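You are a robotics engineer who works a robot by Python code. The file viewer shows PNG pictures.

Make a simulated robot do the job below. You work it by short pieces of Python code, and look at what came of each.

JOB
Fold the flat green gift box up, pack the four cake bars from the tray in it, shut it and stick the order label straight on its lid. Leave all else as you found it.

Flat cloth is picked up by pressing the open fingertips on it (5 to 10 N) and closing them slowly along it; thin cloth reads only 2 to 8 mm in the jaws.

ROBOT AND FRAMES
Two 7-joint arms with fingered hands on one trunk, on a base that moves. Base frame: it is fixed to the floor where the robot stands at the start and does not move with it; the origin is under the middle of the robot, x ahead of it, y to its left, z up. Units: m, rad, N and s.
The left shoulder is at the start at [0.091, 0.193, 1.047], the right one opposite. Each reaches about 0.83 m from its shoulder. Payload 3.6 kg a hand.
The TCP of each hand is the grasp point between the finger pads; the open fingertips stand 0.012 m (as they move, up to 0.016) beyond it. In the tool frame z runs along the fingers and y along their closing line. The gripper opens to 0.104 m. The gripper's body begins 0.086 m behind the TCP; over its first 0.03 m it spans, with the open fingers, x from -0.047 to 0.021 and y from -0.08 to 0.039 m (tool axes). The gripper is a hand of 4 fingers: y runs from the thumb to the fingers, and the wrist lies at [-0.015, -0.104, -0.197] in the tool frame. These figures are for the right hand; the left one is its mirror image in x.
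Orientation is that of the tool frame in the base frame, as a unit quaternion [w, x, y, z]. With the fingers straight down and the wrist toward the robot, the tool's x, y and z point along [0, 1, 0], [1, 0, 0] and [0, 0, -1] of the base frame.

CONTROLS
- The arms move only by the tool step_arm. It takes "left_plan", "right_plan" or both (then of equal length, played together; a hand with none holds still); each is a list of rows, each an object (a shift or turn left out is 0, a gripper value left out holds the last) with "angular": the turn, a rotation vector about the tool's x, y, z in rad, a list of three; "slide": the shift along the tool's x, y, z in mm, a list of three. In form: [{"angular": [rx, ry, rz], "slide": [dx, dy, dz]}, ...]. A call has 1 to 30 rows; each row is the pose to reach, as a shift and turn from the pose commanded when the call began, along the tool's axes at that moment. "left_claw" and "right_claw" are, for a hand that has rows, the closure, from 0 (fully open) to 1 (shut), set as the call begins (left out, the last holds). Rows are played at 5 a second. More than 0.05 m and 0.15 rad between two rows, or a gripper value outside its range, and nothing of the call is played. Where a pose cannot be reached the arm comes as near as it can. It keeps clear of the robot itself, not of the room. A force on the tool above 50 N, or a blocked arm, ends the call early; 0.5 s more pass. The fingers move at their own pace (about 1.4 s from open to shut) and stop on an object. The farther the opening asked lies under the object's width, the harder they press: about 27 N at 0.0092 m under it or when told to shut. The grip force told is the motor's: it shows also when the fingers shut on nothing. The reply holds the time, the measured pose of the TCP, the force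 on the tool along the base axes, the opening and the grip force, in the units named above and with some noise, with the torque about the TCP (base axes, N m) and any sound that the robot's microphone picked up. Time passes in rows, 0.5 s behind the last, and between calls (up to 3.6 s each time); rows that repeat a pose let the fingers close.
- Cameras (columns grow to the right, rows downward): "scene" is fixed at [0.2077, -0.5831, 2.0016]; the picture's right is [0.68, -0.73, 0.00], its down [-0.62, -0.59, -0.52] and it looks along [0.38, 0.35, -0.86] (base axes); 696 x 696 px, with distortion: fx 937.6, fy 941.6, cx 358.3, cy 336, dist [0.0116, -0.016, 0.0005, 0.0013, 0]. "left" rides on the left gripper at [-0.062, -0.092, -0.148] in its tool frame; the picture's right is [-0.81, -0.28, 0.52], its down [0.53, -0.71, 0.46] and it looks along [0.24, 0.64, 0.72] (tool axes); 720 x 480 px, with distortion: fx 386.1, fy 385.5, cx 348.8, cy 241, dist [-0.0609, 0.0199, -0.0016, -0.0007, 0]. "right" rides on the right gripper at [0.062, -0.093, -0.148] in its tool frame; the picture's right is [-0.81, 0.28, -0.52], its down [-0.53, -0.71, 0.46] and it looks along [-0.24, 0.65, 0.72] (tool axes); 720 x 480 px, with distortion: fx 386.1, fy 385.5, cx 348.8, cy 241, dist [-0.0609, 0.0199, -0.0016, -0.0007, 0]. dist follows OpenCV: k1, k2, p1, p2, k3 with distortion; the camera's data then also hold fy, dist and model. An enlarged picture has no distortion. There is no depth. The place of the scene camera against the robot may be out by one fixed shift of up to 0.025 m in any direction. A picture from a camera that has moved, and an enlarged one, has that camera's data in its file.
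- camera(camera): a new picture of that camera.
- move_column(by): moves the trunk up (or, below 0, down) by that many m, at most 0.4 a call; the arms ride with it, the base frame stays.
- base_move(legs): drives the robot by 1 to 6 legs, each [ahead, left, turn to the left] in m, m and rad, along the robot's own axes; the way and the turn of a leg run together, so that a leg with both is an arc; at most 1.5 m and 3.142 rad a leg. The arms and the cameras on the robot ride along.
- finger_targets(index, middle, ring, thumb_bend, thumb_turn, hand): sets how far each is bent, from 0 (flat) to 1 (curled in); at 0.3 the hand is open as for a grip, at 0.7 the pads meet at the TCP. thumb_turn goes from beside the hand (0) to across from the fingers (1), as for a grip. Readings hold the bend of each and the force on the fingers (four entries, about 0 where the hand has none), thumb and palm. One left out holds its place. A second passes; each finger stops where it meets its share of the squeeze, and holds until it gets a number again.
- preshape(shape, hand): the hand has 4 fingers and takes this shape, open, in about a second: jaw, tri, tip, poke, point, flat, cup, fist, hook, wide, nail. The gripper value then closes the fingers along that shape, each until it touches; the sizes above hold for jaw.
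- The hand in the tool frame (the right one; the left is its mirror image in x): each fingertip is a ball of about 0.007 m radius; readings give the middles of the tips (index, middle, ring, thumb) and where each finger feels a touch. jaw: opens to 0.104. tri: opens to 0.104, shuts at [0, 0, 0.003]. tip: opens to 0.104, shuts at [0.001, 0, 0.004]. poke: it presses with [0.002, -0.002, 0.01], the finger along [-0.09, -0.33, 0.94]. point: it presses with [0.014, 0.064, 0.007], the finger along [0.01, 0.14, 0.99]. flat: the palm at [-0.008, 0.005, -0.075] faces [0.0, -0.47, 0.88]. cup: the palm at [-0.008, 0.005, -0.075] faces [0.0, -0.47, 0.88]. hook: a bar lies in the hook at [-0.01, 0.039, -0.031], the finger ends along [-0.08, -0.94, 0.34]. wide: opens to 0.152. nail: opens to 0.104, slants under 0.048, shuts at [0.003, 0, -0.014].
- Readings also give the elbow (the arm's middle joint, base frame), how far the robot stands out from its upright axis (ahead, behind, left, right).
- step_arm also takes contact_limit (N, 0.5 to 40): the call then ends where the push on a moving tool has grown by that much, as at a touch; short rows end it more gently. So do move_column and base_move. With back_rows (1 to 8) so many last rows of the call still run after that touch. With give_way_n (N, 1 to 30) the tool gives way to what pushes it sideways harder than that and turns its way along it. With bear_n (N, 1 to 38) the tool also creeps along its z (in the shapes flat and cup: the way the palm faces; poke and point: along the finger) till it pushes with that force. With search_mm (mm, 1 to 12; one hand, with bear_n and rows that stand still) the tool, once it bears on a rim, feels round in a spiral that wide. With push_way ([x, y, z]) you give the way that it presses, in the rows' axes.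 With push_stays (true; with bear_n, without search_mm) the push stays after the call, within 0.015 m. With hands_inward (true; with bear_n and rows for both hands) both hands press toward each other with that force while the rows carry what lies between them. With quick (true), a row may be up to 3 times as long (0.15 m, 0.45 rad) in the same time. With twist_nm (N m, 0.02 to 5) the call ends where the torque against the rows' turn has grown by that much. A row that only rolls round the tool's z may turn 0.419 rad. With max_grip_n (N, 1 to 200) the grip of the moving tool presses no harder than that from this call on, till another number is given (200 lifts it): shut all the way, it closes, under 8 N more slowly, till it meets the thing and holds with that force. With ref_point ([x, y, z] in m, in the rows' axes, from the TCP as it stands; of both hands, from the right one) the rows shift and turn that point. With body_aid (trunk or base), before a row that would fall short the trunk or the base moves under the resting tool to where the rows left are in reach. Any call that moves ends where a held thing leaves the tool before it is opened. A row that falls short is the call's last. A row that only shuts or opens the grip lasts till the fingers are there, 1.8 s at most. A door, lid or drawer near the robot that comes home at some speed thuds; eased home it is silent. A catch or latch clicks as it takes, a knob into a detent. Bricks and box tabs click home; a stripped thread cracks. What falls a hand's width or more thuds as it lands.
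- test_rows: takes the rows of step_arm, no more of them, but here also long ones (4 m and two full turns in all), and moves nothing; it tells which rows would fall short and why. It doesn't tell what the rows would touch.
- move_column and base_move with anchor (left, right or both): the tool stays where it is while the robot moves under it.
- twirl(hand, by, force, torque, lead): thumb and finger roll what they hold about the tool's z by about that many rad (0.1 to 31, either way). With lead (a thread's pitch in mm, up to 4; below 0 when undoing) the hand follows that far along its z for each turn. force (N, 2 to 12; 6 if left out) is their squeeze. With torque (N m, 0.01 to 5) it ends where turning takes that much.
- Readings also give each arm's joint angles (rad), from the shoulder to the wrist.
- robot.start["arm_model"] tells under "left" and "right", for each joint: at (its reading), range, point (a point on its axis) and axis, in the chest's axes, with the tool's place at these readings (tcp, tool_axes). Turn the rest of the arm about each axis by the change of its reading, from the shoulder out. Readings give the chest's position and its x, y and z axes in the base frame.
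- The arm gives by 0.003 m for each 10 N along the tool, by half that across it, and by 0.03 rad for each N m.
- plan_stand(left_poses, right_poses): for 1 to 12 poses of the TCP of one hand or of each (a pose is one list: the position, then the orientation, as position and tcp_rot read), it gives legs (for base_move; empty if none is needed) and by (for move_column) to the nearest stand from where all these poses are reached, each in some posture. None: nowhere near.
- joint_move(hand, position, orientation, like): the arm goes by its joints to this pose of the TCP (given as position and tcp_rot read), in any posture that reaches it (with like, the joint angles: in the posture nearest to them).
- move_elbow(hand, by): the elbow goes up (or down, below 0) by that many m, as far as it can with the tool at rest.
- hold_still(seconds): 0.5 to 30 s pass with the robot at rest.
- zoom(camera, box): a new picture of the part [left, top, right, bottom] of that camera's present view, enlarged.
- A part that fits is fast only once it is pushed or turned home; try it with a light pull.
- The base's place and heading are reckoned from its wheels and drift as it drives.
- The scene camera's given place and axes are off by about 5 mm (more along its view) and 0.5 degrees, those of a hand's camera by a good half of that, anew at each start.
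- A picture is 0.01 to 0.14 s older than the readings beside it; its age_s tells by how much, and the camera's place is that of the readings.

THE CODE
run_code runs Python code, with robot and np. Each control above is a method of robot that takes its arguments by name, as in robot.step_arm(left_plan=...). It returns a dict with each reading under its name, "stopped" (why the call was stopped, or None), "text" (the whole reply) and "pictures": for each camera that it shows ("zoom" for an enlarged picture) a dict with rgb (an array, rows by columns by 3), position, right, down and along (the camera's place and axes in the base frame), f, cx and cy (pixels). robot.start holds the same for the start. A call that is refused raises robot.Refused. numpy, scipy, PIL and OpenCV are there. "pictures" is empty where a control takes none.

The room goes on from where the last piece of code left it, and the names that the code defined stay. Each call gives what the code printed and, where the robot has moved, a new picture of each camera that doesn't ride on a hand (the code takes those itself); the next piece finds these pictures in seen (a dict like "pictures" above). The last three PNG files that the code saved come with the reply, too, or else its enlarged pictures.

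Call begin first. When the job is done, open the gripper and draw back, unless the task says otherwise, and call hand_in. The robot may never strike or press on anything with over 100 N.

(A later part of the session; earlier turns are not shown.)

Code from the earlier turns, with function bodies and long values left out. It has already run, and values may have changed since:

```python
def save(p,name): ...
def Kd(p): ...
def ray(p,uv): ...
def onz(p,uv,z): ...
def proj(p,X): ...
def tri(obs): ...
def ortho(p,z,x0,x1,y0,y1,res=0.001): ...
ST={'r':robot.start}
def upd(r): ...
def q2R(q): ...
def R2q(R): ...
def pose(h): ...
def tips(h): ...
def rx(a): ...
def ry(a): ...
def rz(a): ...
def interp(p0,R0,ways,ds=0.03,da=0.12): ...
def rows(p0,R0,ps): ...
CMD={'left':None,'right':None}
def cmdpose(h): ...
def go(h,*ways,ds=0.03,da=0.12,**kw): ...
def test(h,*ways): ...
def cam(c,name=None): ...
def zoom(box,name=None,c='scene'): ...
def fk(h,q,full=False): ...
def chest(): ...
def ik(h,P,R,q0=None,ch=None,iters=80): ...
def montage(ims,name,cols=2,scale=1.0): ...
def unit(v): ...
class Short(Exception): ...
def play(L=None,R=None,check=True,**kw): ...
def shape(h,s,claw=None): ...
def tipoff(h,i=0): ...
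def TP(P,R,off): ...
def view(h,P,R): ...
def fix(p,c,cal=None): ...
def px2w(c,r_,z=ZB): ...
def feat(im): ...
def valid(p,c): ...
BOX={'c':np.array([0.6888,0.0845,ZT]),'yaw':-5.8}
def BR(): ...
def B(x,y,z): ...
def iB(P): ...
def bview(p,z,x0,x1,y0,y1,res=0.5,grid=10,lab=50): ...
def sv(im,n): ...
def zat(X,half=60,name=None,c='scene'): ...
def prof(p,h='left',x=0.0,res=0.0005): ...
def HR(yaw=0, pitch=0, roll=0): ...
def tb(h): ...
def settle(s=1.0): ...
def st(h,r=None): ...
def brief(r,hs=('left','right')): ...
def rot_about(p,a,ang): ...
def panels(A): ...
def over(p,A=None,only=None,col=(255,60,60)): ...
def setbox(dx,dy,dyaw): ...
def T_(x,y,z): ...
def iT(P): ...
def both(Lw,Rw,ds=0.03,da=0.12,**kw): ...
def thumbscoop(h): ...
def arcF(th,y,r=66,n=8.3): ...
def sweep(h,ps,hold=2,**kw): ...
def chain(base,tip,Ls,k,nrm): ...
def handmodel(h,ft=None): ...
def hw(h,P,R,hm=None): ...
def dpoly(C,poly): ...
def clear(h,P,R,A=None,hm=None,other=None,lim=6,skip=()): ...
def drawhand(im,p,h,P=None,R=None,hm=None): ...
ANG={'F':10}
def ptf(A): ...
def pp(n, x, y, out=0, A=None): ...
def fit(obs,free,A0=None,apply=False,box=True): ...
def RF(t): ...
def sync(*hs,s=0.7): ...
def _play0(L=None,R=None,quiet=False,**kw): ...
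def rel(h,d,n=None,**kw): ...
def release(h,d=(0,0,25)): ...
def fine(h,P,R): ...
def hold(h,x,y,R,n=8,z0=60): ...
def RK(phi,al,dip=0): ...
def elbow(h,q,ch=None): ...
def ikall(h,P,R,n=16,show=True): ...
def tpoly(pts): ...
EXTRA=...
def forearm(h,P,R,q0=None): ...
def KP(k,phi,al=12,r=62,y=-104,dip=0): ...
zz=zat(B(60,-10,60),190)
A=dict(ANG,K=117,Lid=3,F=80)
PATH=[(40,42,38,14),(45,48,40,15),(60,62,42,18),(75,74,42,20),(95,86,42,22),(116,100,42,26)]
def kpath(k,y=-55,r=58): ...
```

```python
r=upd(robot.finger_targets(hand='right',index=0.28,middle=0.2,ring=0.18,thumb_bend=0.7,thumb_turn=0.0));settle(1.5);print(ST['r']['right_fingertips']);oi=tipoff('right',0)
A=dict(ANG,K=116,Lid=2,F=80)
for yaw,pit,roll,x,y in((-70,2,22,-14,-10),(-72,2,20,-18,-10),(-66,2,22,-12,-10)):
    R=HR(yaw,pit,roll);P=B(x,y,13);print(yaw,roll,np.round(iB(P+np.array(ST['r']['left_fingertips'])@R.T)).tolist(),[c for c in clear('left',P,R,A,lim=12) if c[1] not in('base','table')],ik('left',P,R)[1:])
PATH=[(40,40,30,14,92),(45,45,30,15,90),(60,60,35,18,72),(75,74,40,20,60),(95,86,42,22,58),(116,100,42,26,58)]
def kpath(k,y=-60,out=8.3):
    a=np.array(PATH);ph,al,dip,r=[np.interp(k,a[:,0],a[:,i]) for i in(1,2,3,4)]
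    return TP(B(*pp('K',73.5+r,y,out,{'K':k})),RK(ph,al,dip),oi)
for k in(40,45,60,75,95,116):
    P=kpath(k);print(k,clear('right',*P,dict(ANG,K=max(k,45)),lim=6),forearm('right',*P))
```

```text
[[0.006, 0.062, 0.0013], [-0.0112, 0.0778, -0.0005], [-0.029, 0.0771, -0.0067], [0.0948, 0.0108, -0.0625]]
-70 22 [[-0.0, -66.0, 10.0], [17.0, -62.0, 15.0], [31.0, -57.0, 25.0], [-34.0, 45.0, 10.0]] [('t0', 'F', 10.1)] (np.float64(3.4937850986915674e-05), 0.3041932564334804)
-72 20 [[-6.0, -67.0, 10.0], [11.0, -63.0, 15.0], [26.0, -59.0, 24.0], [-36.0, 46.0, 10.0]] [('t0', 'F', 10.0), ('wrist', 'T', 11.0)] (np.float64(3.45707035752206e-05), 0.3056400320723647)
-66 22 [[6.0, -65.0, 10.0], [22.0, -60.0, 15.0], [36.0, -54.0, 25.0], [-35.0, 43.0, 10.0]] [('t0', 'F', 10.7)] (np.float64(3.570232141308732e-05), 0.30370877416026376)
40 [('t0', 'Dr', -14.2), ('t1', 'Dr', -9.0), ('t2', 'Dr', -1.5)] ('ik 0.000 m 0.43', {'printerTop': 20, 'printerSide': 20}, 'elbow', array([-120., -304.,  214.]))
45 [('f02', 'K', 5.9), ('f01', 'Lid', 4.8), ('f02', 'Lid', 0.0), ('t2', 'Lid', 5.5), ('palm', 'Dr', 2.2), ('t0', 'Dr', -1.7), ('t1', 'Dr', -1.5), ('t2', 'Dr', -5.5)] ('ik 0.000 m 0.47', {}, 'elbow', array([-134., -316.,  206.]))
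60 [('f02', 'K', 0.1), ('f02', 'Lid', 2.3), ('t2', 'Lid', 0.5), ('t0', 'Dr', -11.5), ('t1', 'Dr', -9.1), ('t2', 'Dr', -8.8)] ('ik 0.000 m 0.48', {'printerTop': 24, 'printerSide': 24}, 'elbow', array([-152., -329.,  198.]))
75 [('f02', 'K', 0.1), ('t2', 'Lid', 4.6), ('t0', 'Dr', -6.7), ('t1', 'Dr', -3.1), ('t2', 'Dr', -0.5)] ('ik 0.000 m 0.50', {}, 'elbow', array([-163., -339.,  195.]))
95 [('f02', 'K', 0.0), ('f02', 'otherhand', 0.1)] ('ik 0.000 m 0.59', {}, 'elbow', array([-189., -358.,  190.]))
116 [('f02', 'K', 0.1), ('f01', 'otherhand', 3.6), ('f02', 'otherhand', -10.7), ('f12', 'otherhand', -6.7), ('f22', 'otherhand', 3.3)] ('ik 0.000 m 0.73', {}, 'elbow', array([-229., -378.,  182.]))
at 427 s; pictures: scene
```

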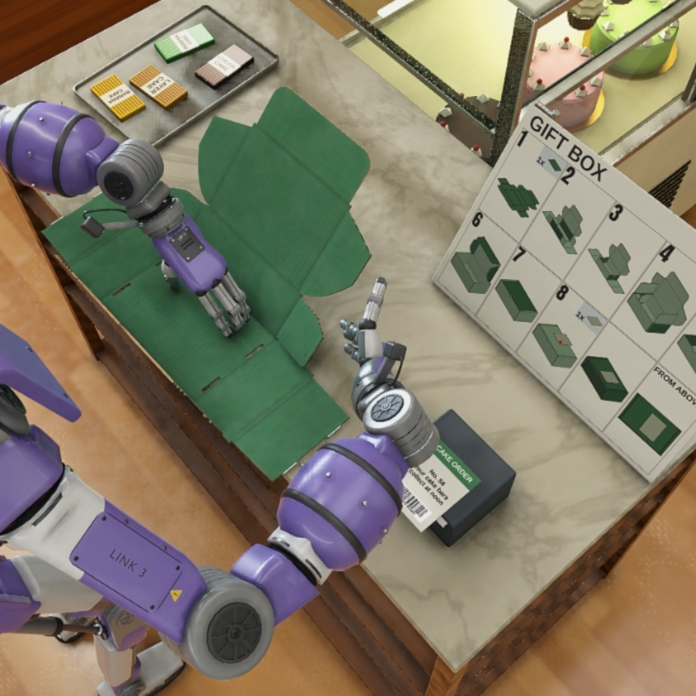

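```python
shape('right','flat');settle(1.5);r=upd(robot.finger_targets(hand='right',index=0.28,middle=0.2,ring=0.18));settle(1.5);print(ST['r']['right_fingertips']);oi=tipoff('right',0)
PATH=[(40,42,36,12,92),(45,47,36,12,90),(60,62,40,15,72),(75,76,42,18,60),(95,86,42,22,58),(116,100,42,26,58)]
for k in(40,45,60,75,95,116):
    P=kpath(k,-72);print(k,clear('right',*P,dict(ANG,K=max(k,45)),lim=6),forearm('right',*P))
CMD['left']=None;release('left',(0,0,20))
Rl=HR(-70,2,22)
go('left',(B(-14,-12,32),Rl),quiet=True);sync('left');hold('left',-14,-12,Rl,n=20,z0=25)
zz=zat(B(60,-10,60),190);sv(over(zz),'b.png')
```

```text
right flat [[0.0124, 0.0955, -0.0226], [-0.0106, 0.1039, -0.0183], [-0.0317, 0.0954, -0.0197], [0.0424, 0.0567, -0.0479]] [0.01, 0.01, 0.03, 0.33, 0.03]
[[0.0054, 0.0596, 0.0018], [-0.0104, 0.0773, 0.0012], [-0.0283, 0.0764, -0.0074], [0.0413, 0.0572, -0.0469]]
40 [('wrist', 'printerTop', 0.4), ('wrist', 'printerSide', 0.4), ('f20', 'table', 5.7)] ('ik 0.008 m 0.24', {'printerTop': -3, 'printerSide': -3}, 'elbow', array([ -89., -278.,  238.]))
45 [('f02', 'K', 5.9), ('f02', 'Lid', 0.1), ('t0', 'Dr', -0.1), ('t1', 'Dr', 5.7), ('wrist', 'printerTop', 0.0), ('wrist', 'printerSide', 0.0)] ('ik 0.000 m 0.29', {'printerTop': -3, 'printerSide': -3}, 'elbow', array([ -99., -287.,  229.]))
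60 [('f02', 'K', 0.1), ('f02', 'Lid', 2.3), ('wrist', 'printerTop', 3.0), ('wrist', 'printerSide', 3.0)] ('ik 0.000 m 0.34', {'printerTop': 0, 'printerSide': 0}, 'elbow', array([-126., -310.,  210.]))
75 [('f02', 'K', 0.0)] ('ik 0.000 m 0.44', {'printerTop': 9, 'printerSide': 9}, 'elbow', array([-153., -334.,  200.]))
95 [('f02', 'K', 0.1)] ('ik 0.000 m 0.57', {}, 'elbow', array([-187., -362.,  193.]))
116 [('f02', 'K', 0.0), ('f02', 'otherhand', -5.1), ('f12', 'otherhand', -1.3)] ('ik 0.000 m 0.72', {}, 'elbow', array([-229., -381.,  185.]))
  off left [-3.6  0.3 -9.2] ang 0.9
left tcp [-12.3 -14.    9.8] tips [[1.7, -69.9, 8.3], [18.5, -66.1, 13.5], [32.1, -61.6, 22.7], [-32.7, 45.4, 7.6]] touch [[2.7, -75.6, 1.5], None, None, [-32.6, 45.8, 1.8]] F [-3.5 -1.2 16. ] ff [12.5, 0.1, 0.0, 0.1, 6.8, 0.0]
   t 444.7 stopped: None {'left_still pressing with': 20}
at 445 s; pictures: scene, b.png
```

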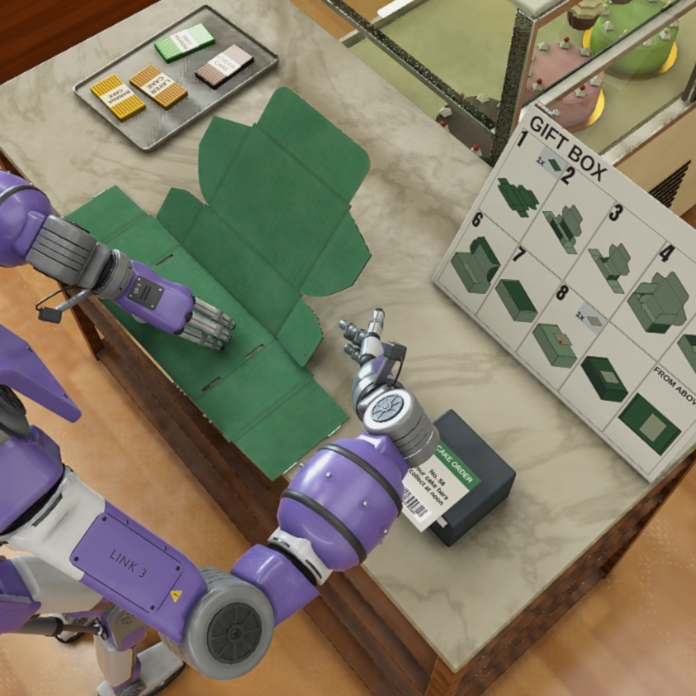

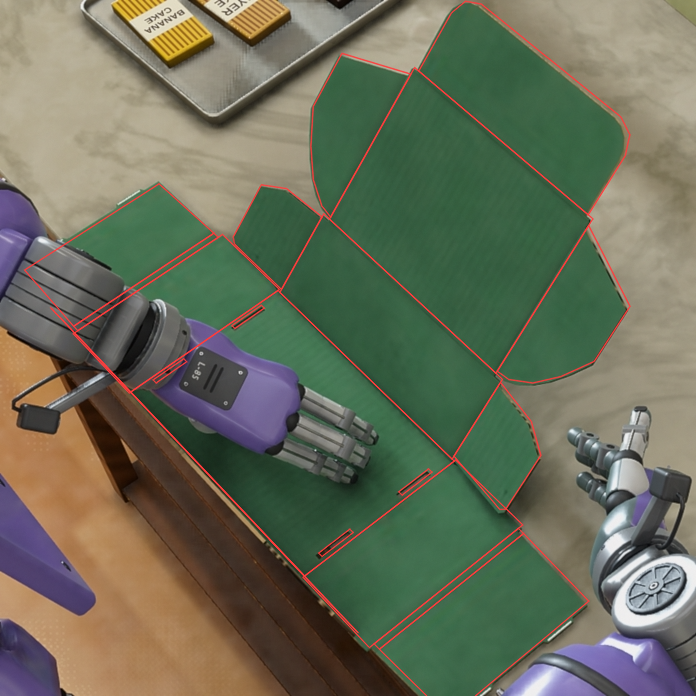

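```python
def chk(h,ways,A=None,lim=5,start=None,other=None,ign=(),ds=0.015):
    ps=interp(*(cmdpose(h) if start is None else start),ways,ds,0.1);hm=handmodel(h);best={};q=None
    for i,(P,R) in enumerate(ps):
        for g,n,d in clear(h,P,R,A(i/len(ps)) if callable(A) else A,hm,other,lim):
            if n in ign: continue
            if d<best.get((g,n),(99,))[0]: best[(g,n)]=(d,i)
        if i%2==0 or i==len(ps)-1:
            q,e,m=ik(h,P,R,q,iters=40);C=np.linspace(iB(P+R@[-0.015 if h=='right' else 0.015,-0.104,-0.197]),iB(elbow(h,q)),12)[2:]
            for k,v in list(EXTRA.items())+[(k,BOX['c']+v@BR().T/1000) for k,v in panels(ANG if A is None or callable(A) else A).items() if k in('Lid','T','Dl','Dr','Il','Ir','F')]:
                d=float((dpoly(C,iB(v))-55).min())
                if d<lim and d<best.get(('forearm',k),(99,))[0]: best[('forearm',k)]=(round(d,1),i)
            if e>0.003: best[('ik','err')]=(round(-e*1000),i)
    print('chk',h,len(ps),'rows:',', '.join('%s-%s %.0f@%d'%(g,n,d,i) for (g,n),(d,i) in best.items()) or 'clear')
PATH=[(38,40,22,20,92),(45,47,24,20,90),(60,62,33,20,72),(75,76,40,21,60),(95,86,42,23,58),(116,100,42,26,58)]
w=[TP(B(185,-175,72),RK(42,8,18),oi),kpath(40,-85,14)]
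chk('right',w,lim=8)
for k in(45,52,60,68,75,95,116):
    P=kpath(k,np.interp(k,[45,75],[-85,-72]));print(k,clear('right',*P,dict(ANG,K=max(k,45)),lim=8),forearm('right',*P))
```

```text
chk right 11 rows: t0-Dr -7@10, t1-Dr 2@10, f22-table 7@10
45 [('f02', 'K', 5.9), ('f01', 'Lid', 4.0), ('f02', 'Lid', 0.0), ('f01', 'Dr', 4.0), ('f02', 'Dr', 4.5), ('palm', 'Dr', 5.8), ('t0', 'Dr', -10.5), ('t1', 'Dr', -9.6), ('t2', 'Dr', 5.0)] ('ik 0.000 m 0.54', {}, 'elbow', array([-146., -344.,  211.]))
52 [('f02', 'K', 0.6), ('f01', 'Lid', 5.2), ('f02', 'Lid', 0.0), ('f01', 'Dr', 6.0), ('f02', 'Dr', 6.5), ('t0', 'Dr', -10.2), ('t1', 'Dr', -6.6)] ('ik 0.000 m 0.53', {}, 'elbow', array([-154., -345.,  205.]))
60 [('f01', 'K', 6.6), ('f02', 'K', 0.1), ('f01', 'Lid', 6.6), ('f02', 'Lid', 2.3), ('t0', 'Dr', -3.2), ('t1', 'Dr', 0.7)] ('ik 0.000 m 0.51', {'printerTop': 21, 'printerSide': 21}, 'elbow', array([-158., -344.,  201.]))
68 [('f01', 'K', 7.6), ('f02', 'K', 0.1), ('f02', 'Lid', 7.0), ('t0', 'Dr', 1.9), ('t1', 'Dr', 6.5)] ('ik 0.000 m 0.50', {'printerTop': 20, 'printerSide': 20}, 'elbow', array([-161., -345.,  199.]))
75 [('f02', 'K', 0.0), ('t0', 'Dr', 6.8)] ('ik 0.000 m 0.50', {'printerTop': 21, 'printerSide': 21}, 'elbow', array([-163., -346.,  198.]))
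95 [('f02', 'K', 0.1)] ('ik 0.000 m 0.58', {}, 'elbow', array([-187., -365.,  194.]))
116 [('f02', 'K', 0.0), ('f12', 'K', 7.8)] ('ik 0.000 m 0.72', {}, 'elbow', array([-229., -382.,  184.]))
at 445 s; pictures: none, as the robot has not moved
```

```python
PATH=[(38,40,22,17,90),(45,47,24,17,88),(60,62,33,19,70),(75,76,40,21,60),(95,86,42,23,58),(116,100,42,26,58)]
kp=lambda k,out=8.3:kpath(k,np.interp(k,[45,75],[-98,-72]),out)
w=[TP(B(185,-175,72),RK(42,8,18),oi),kp(40,14)]
chk('right',w,lim=8);sync('right')
go('right',*w,ds=0.015)
go('right',*[kp(k) for k in(45,52,60,68,75)],ds=0.005,da=0.05)
go('right',*[kp(k) for k in(85,95,104,112)],ds=0.005,da=0.05);settle(4);st('right');st('left')
zz=zat(B(20,-10,110),170);sv(over(zz,dict(ANG,K=112)),'b.png')
```

```text
chk right 10 rows: t0-Dr 5@9, t1-Dr 8@9, f21-table 6@9, f22-table 6@9
right tcp [ 115.7 -122.1   93.3] tips [[150.6, -97.1, 51.6], [149.1, -95.8, 27.9], [139.9, -109.0, 16.3], [197.1, -130.4, 71.4]] touch None F [ 0.1  0.5 -0.1] ff [0.0, 0.0, 0.0, 0.0, 0.1, 0.0]
   t 449.0 stopped: None {'left_still pressing with': 20}
right tcp [  57.8 -111.7   79.2] tips [[95.8, -73.3, 62.0], [108.2, -68.6, 38.2], [109.5, -81.7, 23.3], [139.5, -97.6, 99.0]] touch [[91.1, -73.9, 63.7], None, None, None] F [ 2.4 -0.3  0.5] ff [3.0, 0.1, 0.1, 0.0, 0.0, 0.0]
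   t 452.7 stopped: None {'left_still pressing with': 20}
  off right [ 2.8 -1.7  2.9] ang 0.7
right tcp [  17.9 -113.2   68.3] tips [[68.2, -72.1, 62.0], [78.7, -70.6, 44.4], [85.4, -84.7, 32.0], [86.9, -93.9, 114.4]] touch [[62.5, -71.6, 60.9], None, None, None] F [ 3.8 -1.2  2.9] ff [4.6, 0.0, 0.0, 0.0, 0.1, 0.1]
   t 455.9 stopped: None {'left_still pressing with': 20}
right tcp [  17.9 -111.2   67.3] tips [[68.9, -69.7, 60.1], [78.5, -68.7, 42.8], [85.1, -82.7, 30.4], [87.3, -91.7, 112.8]] touch [[64.4, -69.3, 58.3], None, None, None] F [ 3.4 -0.   1.2] ff [2.7, 0.1, 0.1, 0.0, 0.0, 0.1]
left tcp [ -9.7 -11.2   9.3] tips [[5.4, -67.8, 7.2], [21.4, -63.0, 12.9], [35.0, -58.5, 22.2], [-30.8, 48.0, 8.5]] touch [[5.7, -73.2, 2.9], None, None, [-30.8, 48.6, 2.4]] F [-2.6 -2.7 19.9] ff [9.8, 0.0, 0.0, 0.0, 10.3, 0.0]
at 460 s; pictures: scene, b.png
```

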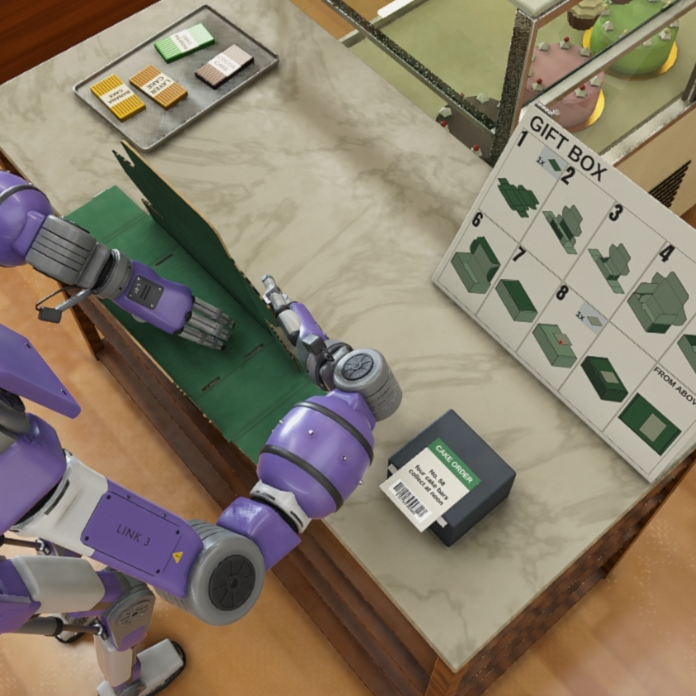

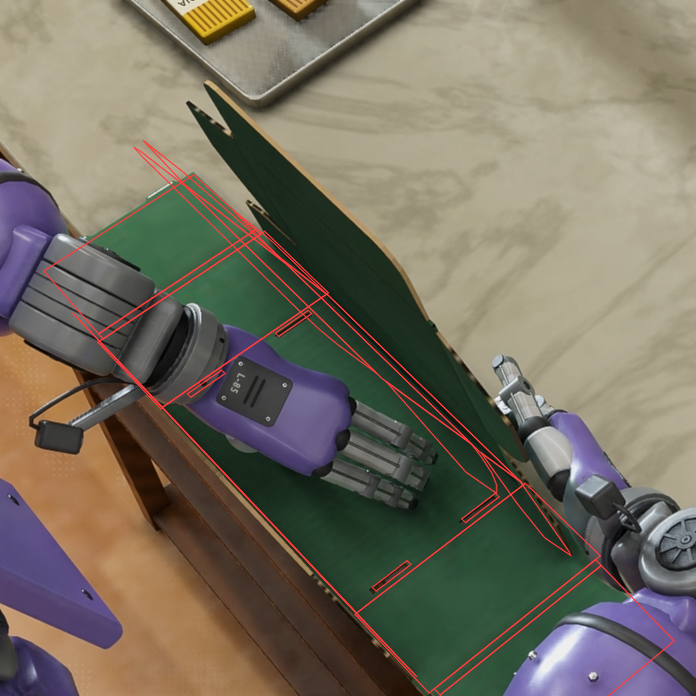

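```python
def kang(t): return np.degrees(np.arctan2(t[2]-1.25,t[0]-73.5)+np.arcsin(8.3/np.hypot(t[2]-1.25,t[0]-73.5)))
k=112
for i in range(3):
    e=113-kang(tb('right')[0]);print(k,kang(tb('right')[0]))
    if e<1: break
    k+=min(e,9);go('right',kp(k),ds=0.004,da=0.05,quiet=True);settle(2)
settle(3);print(k,kang(tb('right')[0]));st('right')
z1=zat(B(20,-10,110),170)
go('right',kp(100),kp(85),kp(72),ds=0.006,da=0.06)
z2=zat(B(20,-10,110),170);montage([over(z1,dict(ANG,K=113)),over(z2,dict(ANG,K=87))],'m.png')
```

```text
112 102.55243688739783
121 108.46441245658063
  off right [ 2.  -0.7  3.4] ang 1.1
125.53558754341937 114.02545326225169
125.53558754341937 114.56755538522206
right tcp [   3.2 -112.    61.2] tips [[56.5, -69.0, 58.4], [64.3, -70.9, 39.3], [72.5, -84.2, 27.7], [70.2, -92.5, 110.2]] touch [[50.7, -68.7, 56.4], [59.5, -71.5, 37.3], None, None] F [ 3.7 -0.6  2.6] ff [3.7, 0.5, 0.0, 0.0, 0.0, 0.0]
right tcp [  59.8 -112.5   79.2] tips [[101.9, -74.5, 59.5], [109.0, -71.8, 36.2], [109.7, -83.3, 21.3], [142.6, -100.1, 95.6]] touch None F [-1.2  0.5 -0.2] ff [0.0, 0.0, 0.0, 0.1, 0.0, 0.0]
   t 471.4 stopped: None {'left_still pressing with': 20}
at 471 s; pictures: scene, m.png
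```

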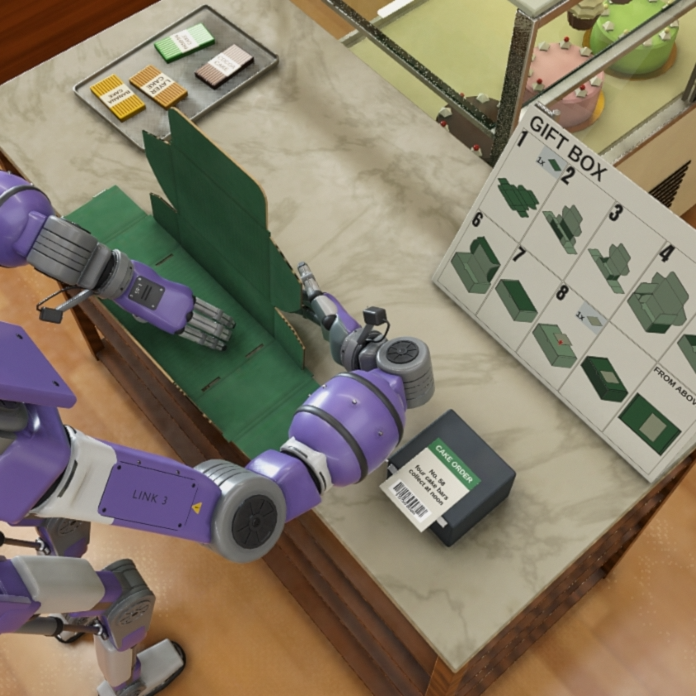

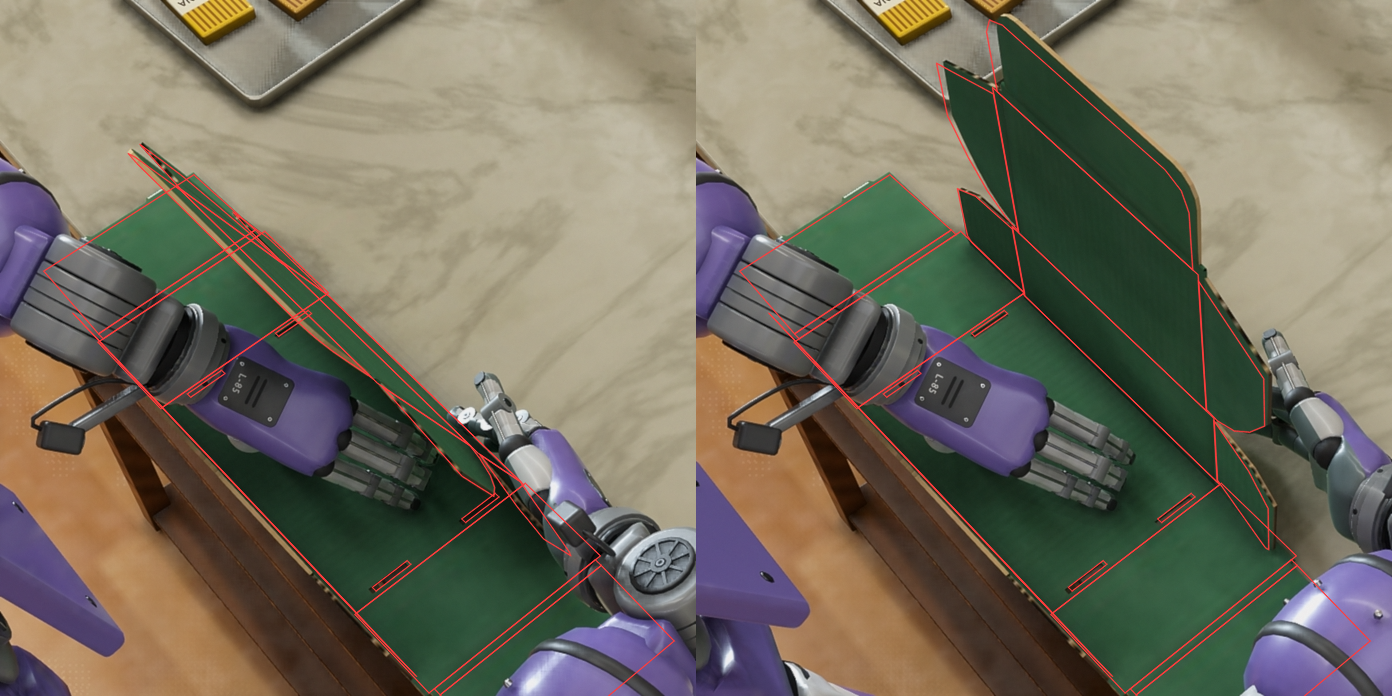

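```python
ANG.update(K=86.5,Lid=-1,EKr=4,Dr=4)
settle(30);z1=zat(B(20,-10,110),170);settle(30);z2=zat(B(20,-10,110),170)
montage([over(z1),over(z2)],'m.png')
```

```text
at 531 s; pictures: scene, m.png
```

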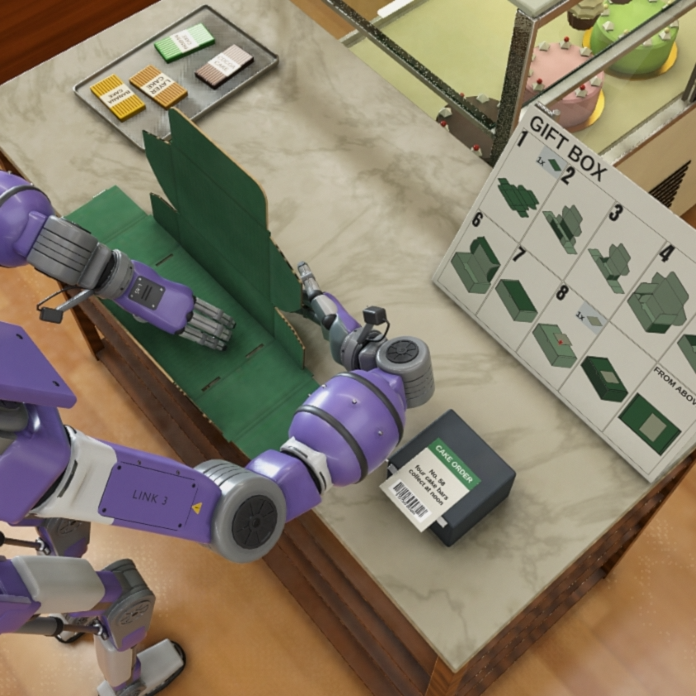

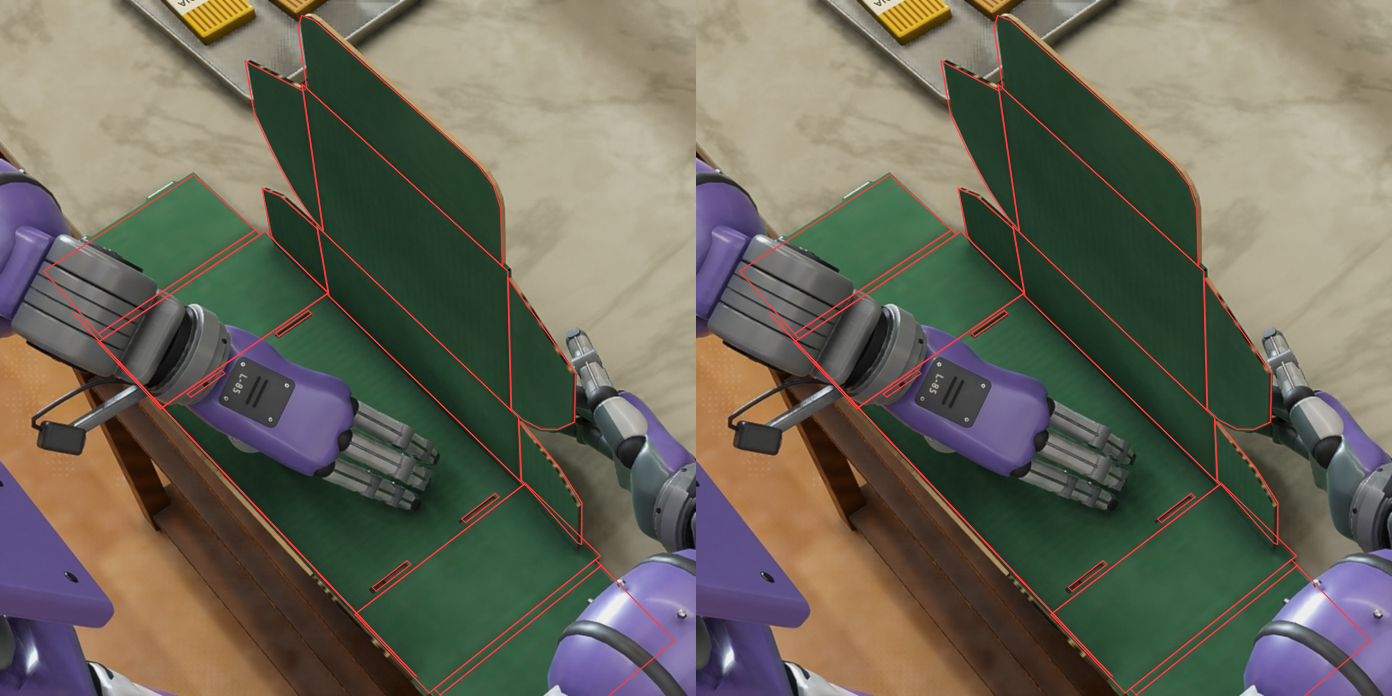

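```python
FT={'point':np.array([[0.0134,0.0633,0.0],[-0.0097,-0.0065,-0.0576],[-0.0244,-0.0101,-0.0622],[0.0171,0.0305,-0.027]])}
w=[TP(B(125,-95,75),RK(76,30,25),oi),TP(B(130,-190,95),RK(90,10,45),oi),TP(B(110,-215,90),HR(95,25),oi)]
chk('right',w,lim=10)
go('right',*w)
shape('right','point');sync('right',s=1.5);oi=tipoff('right',0);print(oi)
def earpose(h,wall,phi,off,r=56,z=28,out=8.3,yaws=None,pitch=25):
    s=1 if h=='left' else -1;n='E'+wall+('l' if s>0 else 'r');sx=1 if wall=='K' else -1
    q=pp(n,sx*(73.5+z),s*(109.5+r),out,dict(ANG,**{n:phi}))
    yw=np.interp(phi,[0,115],yaws or((100,55) if wall=='K' else (62,85)))
    return TP(B(*q),HR(-s*yw,pitch),off)
for phi in(-8,0,20,45,70,95,118):
    P=earpose('right','K',phi,oi);print(phi,clear('right',*P,dict(ANG,EKr=max(phi,3)),lim=8),forearm('right',*P),[c for c in clear('left',*pose('left'),dict(ANG,EKr=phi),lim=10) if c[1]=='EKr'])
```

```text
chk right 26 rows: clear
right tcp [ 119.5 -269.5   69.4] tips [[107.4, -216.0, 93.7], [124.0, -199.8, 101.5], [141.4, -201.2, 108.6], [75.2, -242.4, 137.0]] touch None F [-0.7  0.3  0.3] ff [0.0, 0.1, 0.0, 0.1, 0.0, 0.1]
   t 536.3 stopped: None {'left_still pressing with': 20}
right point [[0.0131, 0.0593, 0.0034], [-0.0098, -0.0069, -0.0565], [-0.0247, -0.0108, -0.0566], [0.0188, 0.0322, -0.026]] [0.29, 0.99, 0.96, 1.0, 0.6]
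[0.0142 0.0598 0.0032]
-8 [] ('ik 0.000 m 0.34', {'printerTop': 12, 'printerSide': 13}, 'elbow', array([-103., -336.,  247.])) []
0 [('f01', 'EKr', 4.8), ('f02', 'EKr', 3.0)] ('ik 0.000 m 0.36', {'printerTop': 11, 'printerSide': 12}, 'elbow', array([-115., -348.,  241.])) []
20 [('f01', 'EKr', 3.7), ('f02', 'EKr', 0.0)] ('ik 0.000 m 0.51', {'printerTop': 12, 'printerSide': 15}, 'elbow', array([-179., -385.,  212.])) []
45 [('f01', 'EKr', 6.6), ('f02', 'EKr', 0.0)] ('ik 0.000 m 0.67', {'printerTop': 13, 'printerSide': 16}, 'elbow', array([-246., -398.,  188.])) []
70 [('f02', 'EKr', 0.0)] ('ik 0.000 m 0.85', {'printerTop': 17}, 'elbow', array([-302., -401.,  177.])) []
95 [('f02', 'EKr', 0.0)] ('ik 0.000 m 0.65', {}, 'elbow', array([-343., -398.,  173.])) []
118 [('f02', 'EKr', 0.1), ('f02', 'otherhand', 0.4)] ('ik 0.000 m 0.54', {}, 'elbow', array([-362., -388.,  168.])) [('f02', 'EKr', 2.9), ('f10', 'EKr', 1.7), ('f11', 'EKr', -3.8), ('f12', 'EKr', -2.5)]
at 539 s; pictures: scene
```

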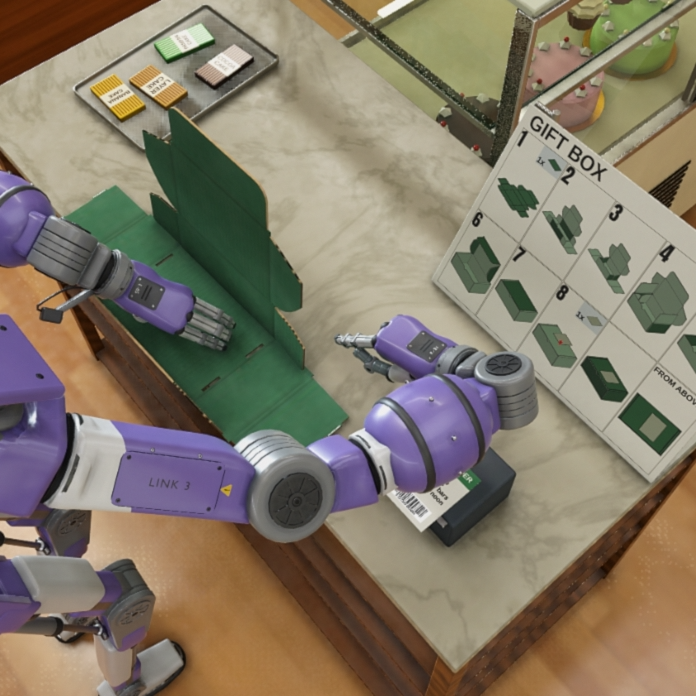

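```python
release('left',(0,0,20))
go('left',(B(-8,25,40),HR(-88,2,2)),quiet=True);sync('left');hold('left',-8,25,HR(-88,2,2),n=16,z0=30)
def earang(h,wall,out=8.3):
    s=1 if h=='left' else -1;sx=1 if wall=='K' else -1
    t=(np.linalg.inv(ptf(ANG)[wall])@np.r_[iB(tips(h)[0]),1])[:3]
    a,b=s*t[1]-109.5,t[2]-1.25
    return np.degrees(np.arctan2(b,a)+np.arcsin(out/np.hypot(a,b)))
def ep(h,wall,phi,**k): return earpose(h,wall,phi,tipoff0[h],pitch=20,**k)
tipoff0={'right':oi}
w=[TP(B(100,-175,45),HR(100,20),oi),ep('right','K',-10)];chk('right',w,lim=8)
go('right',*w,ds=0.015);sync('right')
go('right',*[ep('right','K',p) for p in range(0,101,10)],ds=0.006,da=0.06);print(earang('right','K'))
def overbend(h,wall,goal,phi,fn=None,meas=None,hold_s=4):
    fn=fn or (lambda p:ep(h,wall,p));meas=meas or (lambda:earang(h,wall))
    for i in range(4):
        e=goal-meas()
        if e<1: break
        phi+=min(e,14);go(h,fn(phi),ds=0.004,da=0.05,quiet=True);settle(1.5)
    settle(hold_s);print('cmd',round(phi,1),'measured',round(meas(),1));st(h);return phi
phi=overbend('right','K',112,100)
z1=zat(B(20,-80,50),110)
go('right',ep('right','K',95),ep('right','K',65),ds=0.006,da=0.06,quiet=True)
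z2=zat(B(20,-80,50),110);montage([over(z1,dict(ANG,EKr=112)),over(z2,dict(ANG,EKr=86))],'m.png')
```

```text
off left [ -0.3   3.4 -10.2] ang 0.7
left tcp [-5.4 22.1 11.9] tips [[-10.4, -36.5, 11.1], [7.7, -38.0, 10.6], [24.7, -37.0, 13.7], [-7.3, 81.9, 8.8]] touch [None, [4.3, -41.3, 3.0], None, [-9.4, 87.2, 3.6]] F [-1.6  1.8 14.3] ff [0.1, 5.4, 0.0, 0.0, 9.8, 0.1]
   t 549.8 stopped: None {'left_still pressing with': 16}
chk right 6 rows: clear
right tcp [ 116.4 -217.4    8.5] tips [[92.6, -163.4, 26.0], [131.0, -241.5, 59.9], [146.5, -242.5, 63.6], [96.2, -200.6, 45.0]] touch None F [0.7 0.2 0. ] ff [0.0, 0.0, 0.0, 0.0, 0.1, 0.0]
   t 552.2 stopped: None {'left_still pressing with': 16}
right tcp [   5.6 -165.1   15.9] tips [[21.2, -107.7, 37.7], [1.3, -193.1, 67.2], [12.7, -203.6, 71.0], [0.3, -139.4, 52.3]] touch [[20.8, -99.4, 35.0], None, None, None] F [-0.1 -0.7  0.1] ff [0.8, 0.0, 0.0, 0.0, 0.0, 0.0]
   t 561.6 stopped: None {'left_still pressing with': 16}
100.65115528490892
cmd 111.3 measured 114.5
right tcp [   3.2 -152.7   16.1] tips [[24.7, -95.4, 38.3], [-3.2, -180.0, 67.5], [7.4, -191.4, 71.3], [-0.2, -126.4, 52.5]] touch [[25.4, -86.3, 35.3], None, None, None] F [-0.1 -0.6  0. ] ff [0.6, 0.0, 0.0, 0.0, 0.0, 0.0]
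at 574 s; pictures: scene, m.png
```

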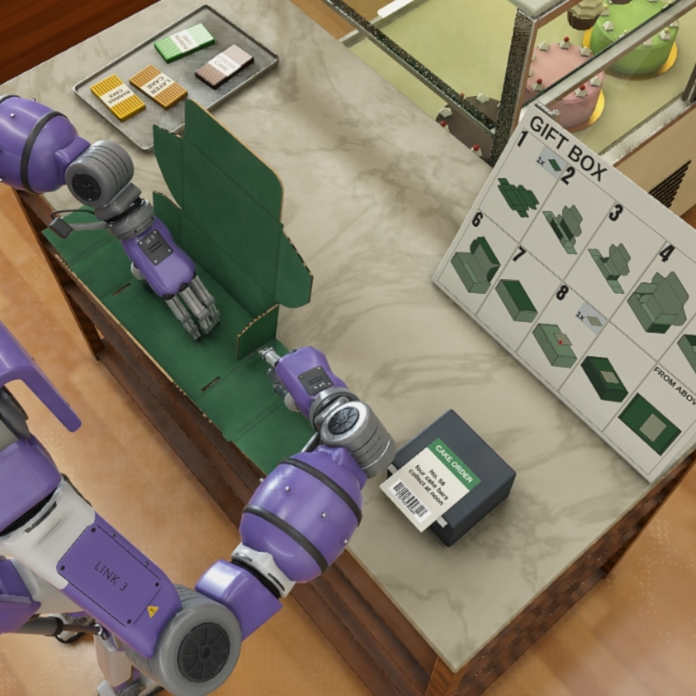

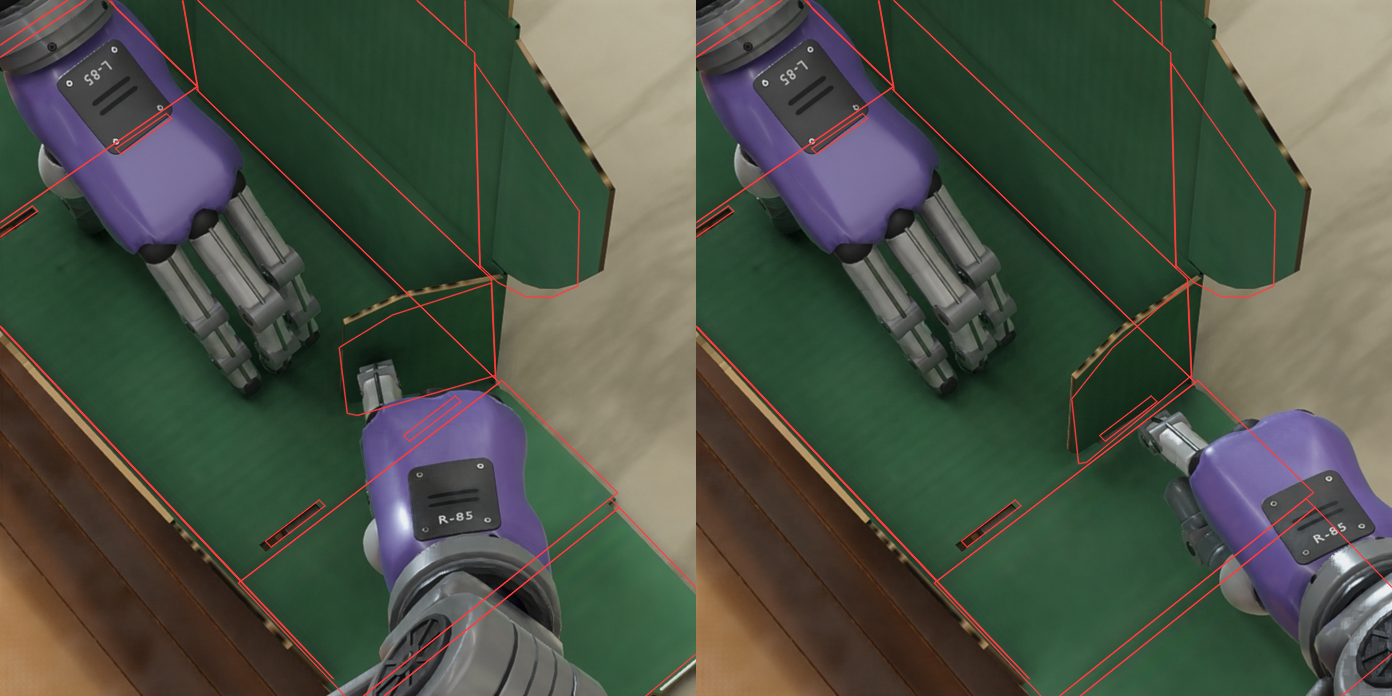

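```python
fit([(z2,(378,376),'EKr',133,-178.5),(z2,(504,276),'K',152,-109.5),(z2,(613,188),'Dr',265,-170),(z2,(603,269),'Dr',215,-170),(z2,(519,24),'Lid',295,-102)],['K','EKr','Lid','Dr'],dict(ANG,EKr=90),box=False,apply=True)
def fp(t,y=-62,r=62): return TP(arcF(t,y,r,8.8),HR(50,15),oi)
w=[TP(B(30,-200,100),HR(60,20),oi),TP(B(-110,-190,105),HR(55,15),oi),TP(B(-120,-70,80),HR(50,15),oi),fp(68)]
chk('right',w,lim=8)
for t in(80,100,118): print(t,clear('right',*fp(t),dict(ANG,F=t),lim=8),forearm('right',*fp(t)),[c for c in clear('left',*pose('left'),dict(ANG,F=t),lim=10) if c[1]=='F'])
go('right',*w);sync('right')
def fang(t): return np.degrees(np.arctan2(t[2]-1.25,-(t[0]+73.5))+np.arcsin(8.8/np.hypot(t[2]-1.25,t[0]+73.5)))
for t in(76,82,88,94,100):
    go('right',fp(t),ds=0.004,quiet=True);r=settle(0.6);print(t,round(fang(tb('right')[0]),1),r['right_finger forces'][0],np.round(np.array(r['right_mean force'])@BR(),1))
for t in(94,88,82,76,68):
    go('right',fp(t),ds=0.004,quiet=True);r=settle(0.6);print(t,round(fang(tb('right')[0]),1),r['right_finger forces'][0],np.round(np.array(r['right_mean force'])@BR(),1))
z2=zat(B(-40,40,40),130);sv(over(z2,dict(ANG,F=85)),'a.png')
```

```text
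box [-0. -0. -0.] {'K': 81.5, 'EKr': 90.0, 'Lid': -2.5, 'Dr': 4.9} res mm [-0.5  0.5 -0.4 -2.4  0.5 -0.6 -0.8 -0.2 -0.1  0.5]
chk right 27 rows: ik-err -24@24, f01-F 8@26
80 [('f01', 'F', -0.7), ('f02', 'F', -1.8), ('f10', 'F', 6.5), ('f11', 'F', 7.0), ('f20', 'EFr', 7.3), ('f21', 'EFr', 7.8)] ('ik 0.000 m 0.02', {}, 'elbow', array([-434., -420.,  219.])) []
100 [('f01', 'F', 5.6), ('f02', 'F', 0.1)] ('ik 0.000 m 0.05', {}, 'elbow', array([-413., -419.,  209.])) []
118 [('f02', 'F', 1.5)] ('ik 0.000 m 0.11', {}, 'elbow', array([-397., -415.,  200.])) [('t0', 'F', 8.0)]
Traceback (most recent call last):
  File "code64", line 6, in <module>
    go('right',*w);sync('right')
    ~~^^^^^^^^^^^^
  File "code6", line 62, in go
    return play(**{h[0].upper():ps},**kw)
  File "code13", line 10, in play
    if 'every row is in reach' not in t: raise Short(t)
                                         ^^^^^^^^^^^^^^
Short: right hand would fall short: row 11, 12, 13 (row 11: joint 4 at its end (1 is at the shoulder); short by 0.018 m and 0.017 rad; another posture of the arm reaches the last pose; with body_aid the robot looks for a place from which the rows are in reach)
right fingertips at the last pose, as now bent (base frame): [[0.455, 0.049, 0.899], [0.416, -0.027, 0.936], [0.424, -0.04, 0.941], [0.427, 0.024, 0.917]]
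at 577 s; pictures: scene
```

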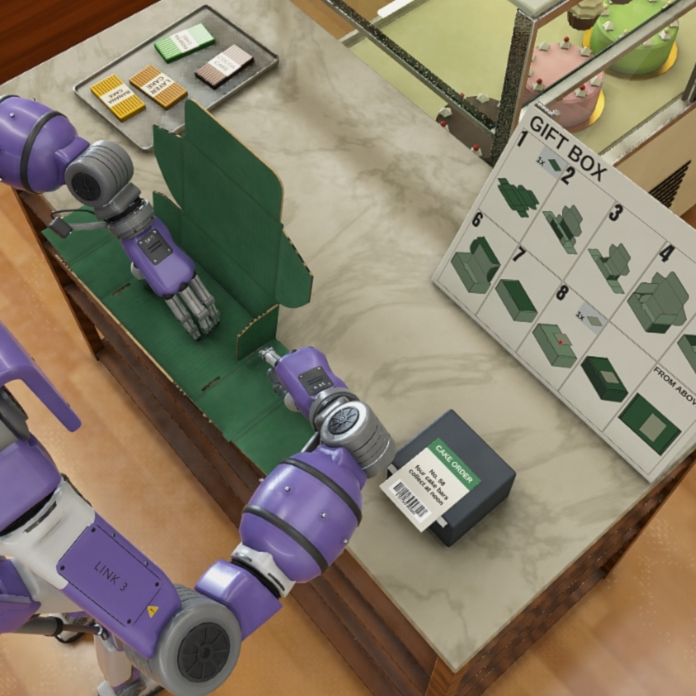

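```python
def fp(t,y=-62,r=62): return TP(arcF(t,y,r,8.5),HR(52,32),oi)
w=[TP(B(10,-205,55),HR(60,25),oi),TP(B(-110,-205,50),HR(60,32),oi),TP(B(-125,-150,50),HR(55,32),oi),fp(66)]
chk('right',w,lim=8)
for t in(80,100,118): print(t,clear('right',*fp(t),dict(ANG,F=t),lim=8),forearm('right',*fp(t)))
go('right',*w);sync('right')
def fang(t): return np.degrees(np.arctan2(t[2]-1.25,-(t[0]+73.5))+np.arcsin(8.5/np.hypot(t[2]-1.25,t[0]+73.5)))
for t in(76,82,88,94,100,94,88,82,76,66):
    go('right',fp(t),ds=0.004,quiet=True);r=settle(0.6);print(t,round(fang(tb('right')[0]),1),r['right_finger forces'][0],np.round(np.array(r['right_mean force'])@BR(),1))
z2=zat(B(-40,40,40),130);sv(over(z2,dict(ANG,F=85)),'a.png')
```

```text
chk right 24 rows: clear
80 [('f01', 'F', 1.8), ('f02', 'F', -1.0), ('f10', 'F', 7.5), ('f11', 'F', 8.0), ('f10', 'EFr', 6.8), ('f11', 'EFr', 7.3), ('f20', 'EFr', -2.2), ('f21', 'EFr', -1.7)] ('ik 0.000 m 0.25', {}, 'elbow', array([-467., -403.,  222.]))
100 [('f01', 'F', 7.9), ('f02', 'F', 0.7), ('f20', 'EFr', 2.6), ('f21', 'EFr', 3.1)] ('ik 0.000 m 0.27', {}, 'elbow', array([-451., -401.,  211.]))
118 [('f02', 'F', 2.2), ('f20', 'EFr', 6.7), ('f21', 'EFr', 7.2)] ('ik 0.000 m 0.31', {}, 'elbow', array([-437., -394.,  197.]))
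right tcp [-125.8 -111.8   24.6] tips [[-104.5, -61.3, 58.6], [-141.1, -147.6, 69.9], [-131.4, -159.3, 72.3], [-132.1, -91.7, 64.3]] touch None F [-1.1  0.5  0. ] ff [0.0, 0.1, 0.1, 0.0, 0.1, 0.0]
   t 582.0 stopped: None {'left_still pressing with': 16}
76 77.5 0.1 [ 0.1 -0.2 -0.2]
82 83.1 0.3 [-0.4  0.  -0.2]
88 87.5 0.9 [-0.8  0.5  0. ]
94 94.4 1.1 [-0.9 -0.3 -0.4]
100 100.5 1.4 [-1.4  0.8 -0.2]
94 94.1 1.0 [-1.5 -0.2  0. ]
88 88.3 0.2 [-0.4 -0.   0.3]
82 82.2 0.0 [ 0.1 -0.  -0.2]
76 77.7 0.0 [ 0.3  0.2 -0. ]
66 68.1 0.0 [ 0.6 -0.2  0. ]
at 609 s; pictures: scene, a.png
```

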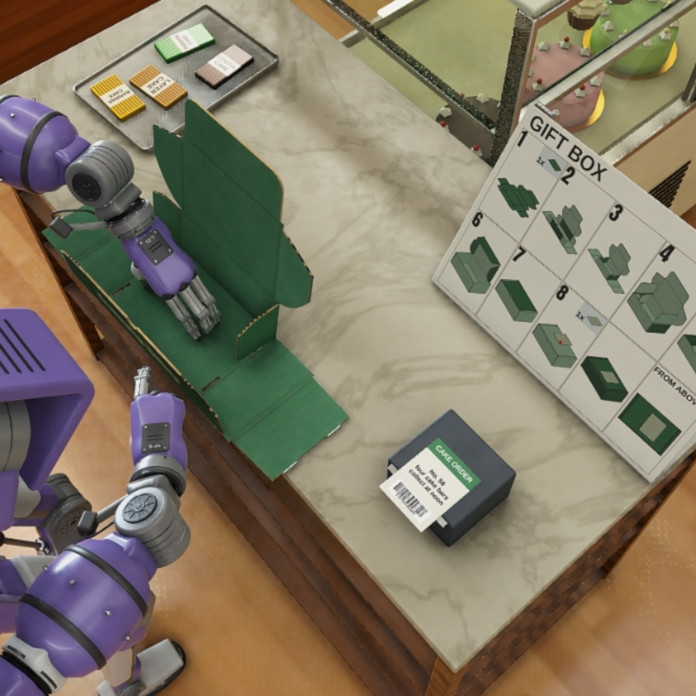

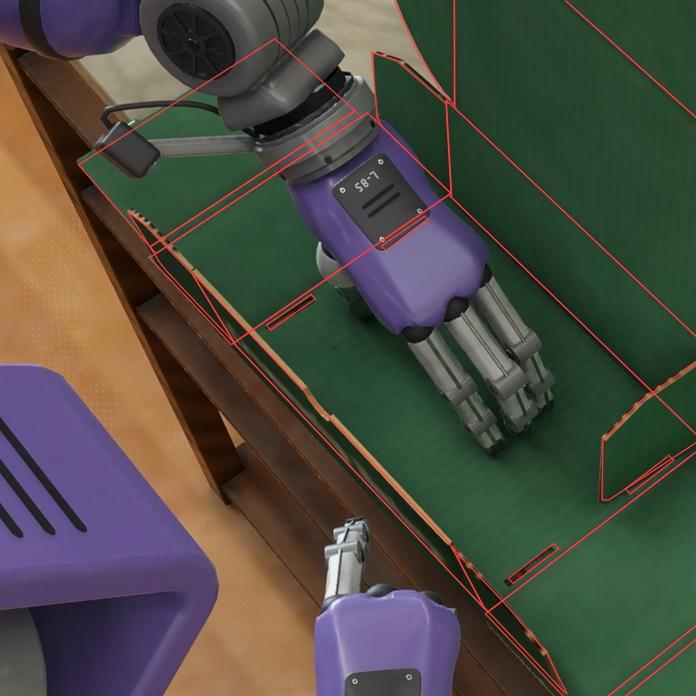

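```python
go('right',*[fp(t) for t in(80,95,108)],ds=0.005,quiet=True)
t=overbend('right','F',114.5,108,fn=fp,meas=lambda:fang(tb('right')[0]))
go('right',*[fp(t) for t in(100,85,68)],ds=0.005,quiet=True)
z1=zat(B(-40,0,40),130);ANG['F']=88
sv(over(z1),'a.png')
for phi in(-10,0,20,45,70,95,118):
    P=earpose('right','F',phi,oi,pitch=28,yaws=(55,80));print(phi,clear('right',*P,dict(ANG,EFr=max(phi,0)),lim=8),forearm('right',*P),[c for c in clear('left',*pose('left'),dict(ANG,EFr=phi),lim=10) if c[1]=='EFr'])
```

```text
cmd 116.1 measured 115.6
right tcp [ -74.1 -110.9   31.7] tips [[-52.3, -60.4, 65.2], [-89.3, -147.0, 76.9], [-79.5, -158.7, 79.2], [-80.4, -91.1, 71.5]] touch [[-44.8, -57.5, 64.4], None, None, None] F [-1.6 -0.   1. ] ff [2.0, 0.0, 0.1, 0.1, 0.1, 0.0]
-10 [] ('ik 0.000 m 0.46', {}, 'elbow', array([-487., -337.,  185.])) []
0 [('f01', 'EFr', 2.5), ('f02', 'EFr', -1.2)] ('ik 0.000 m 0.48', {}, 'elbow', array([-478., -343.,  183.])) []
20 [('f01', 'EFr', 4.5), ('f02', 'EFr', -1.4)] ('ik 0.000 m 0.55', {}, 'elbow', array([-444., -365.,  178.])) []
45 [('f01', 'EFr', 6.5), ('f02', 'EFr', -1.4)] ('ik 0.000 m 0.64', {}, 'elbow', array([-402., -384.,  175.])) []
70 [('f01', 'EFr', 7.6), ('f02', 'EFr', -1.3)] ('ik 0.000 m 0.71', {}, 'elbow', array([-364., -392.,  172.])) []
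95 [('f01', 'EFr', 7.8), ('f02', 'EFr', -1.1)] ('ik 0.000 m 0.77', {'printerTop': 24}, 'elbow', array([-333., -392.,  170.])) []
118 [('f01', 'EFr', 7.0), ('f02', 'EFr', -0.7)] ('ik 0.000 m 0.78', {'printerTop': 23}, 'elbow', array([-316., -385.,  165.])) []
at 626 s; pictures: scene, a.png
```

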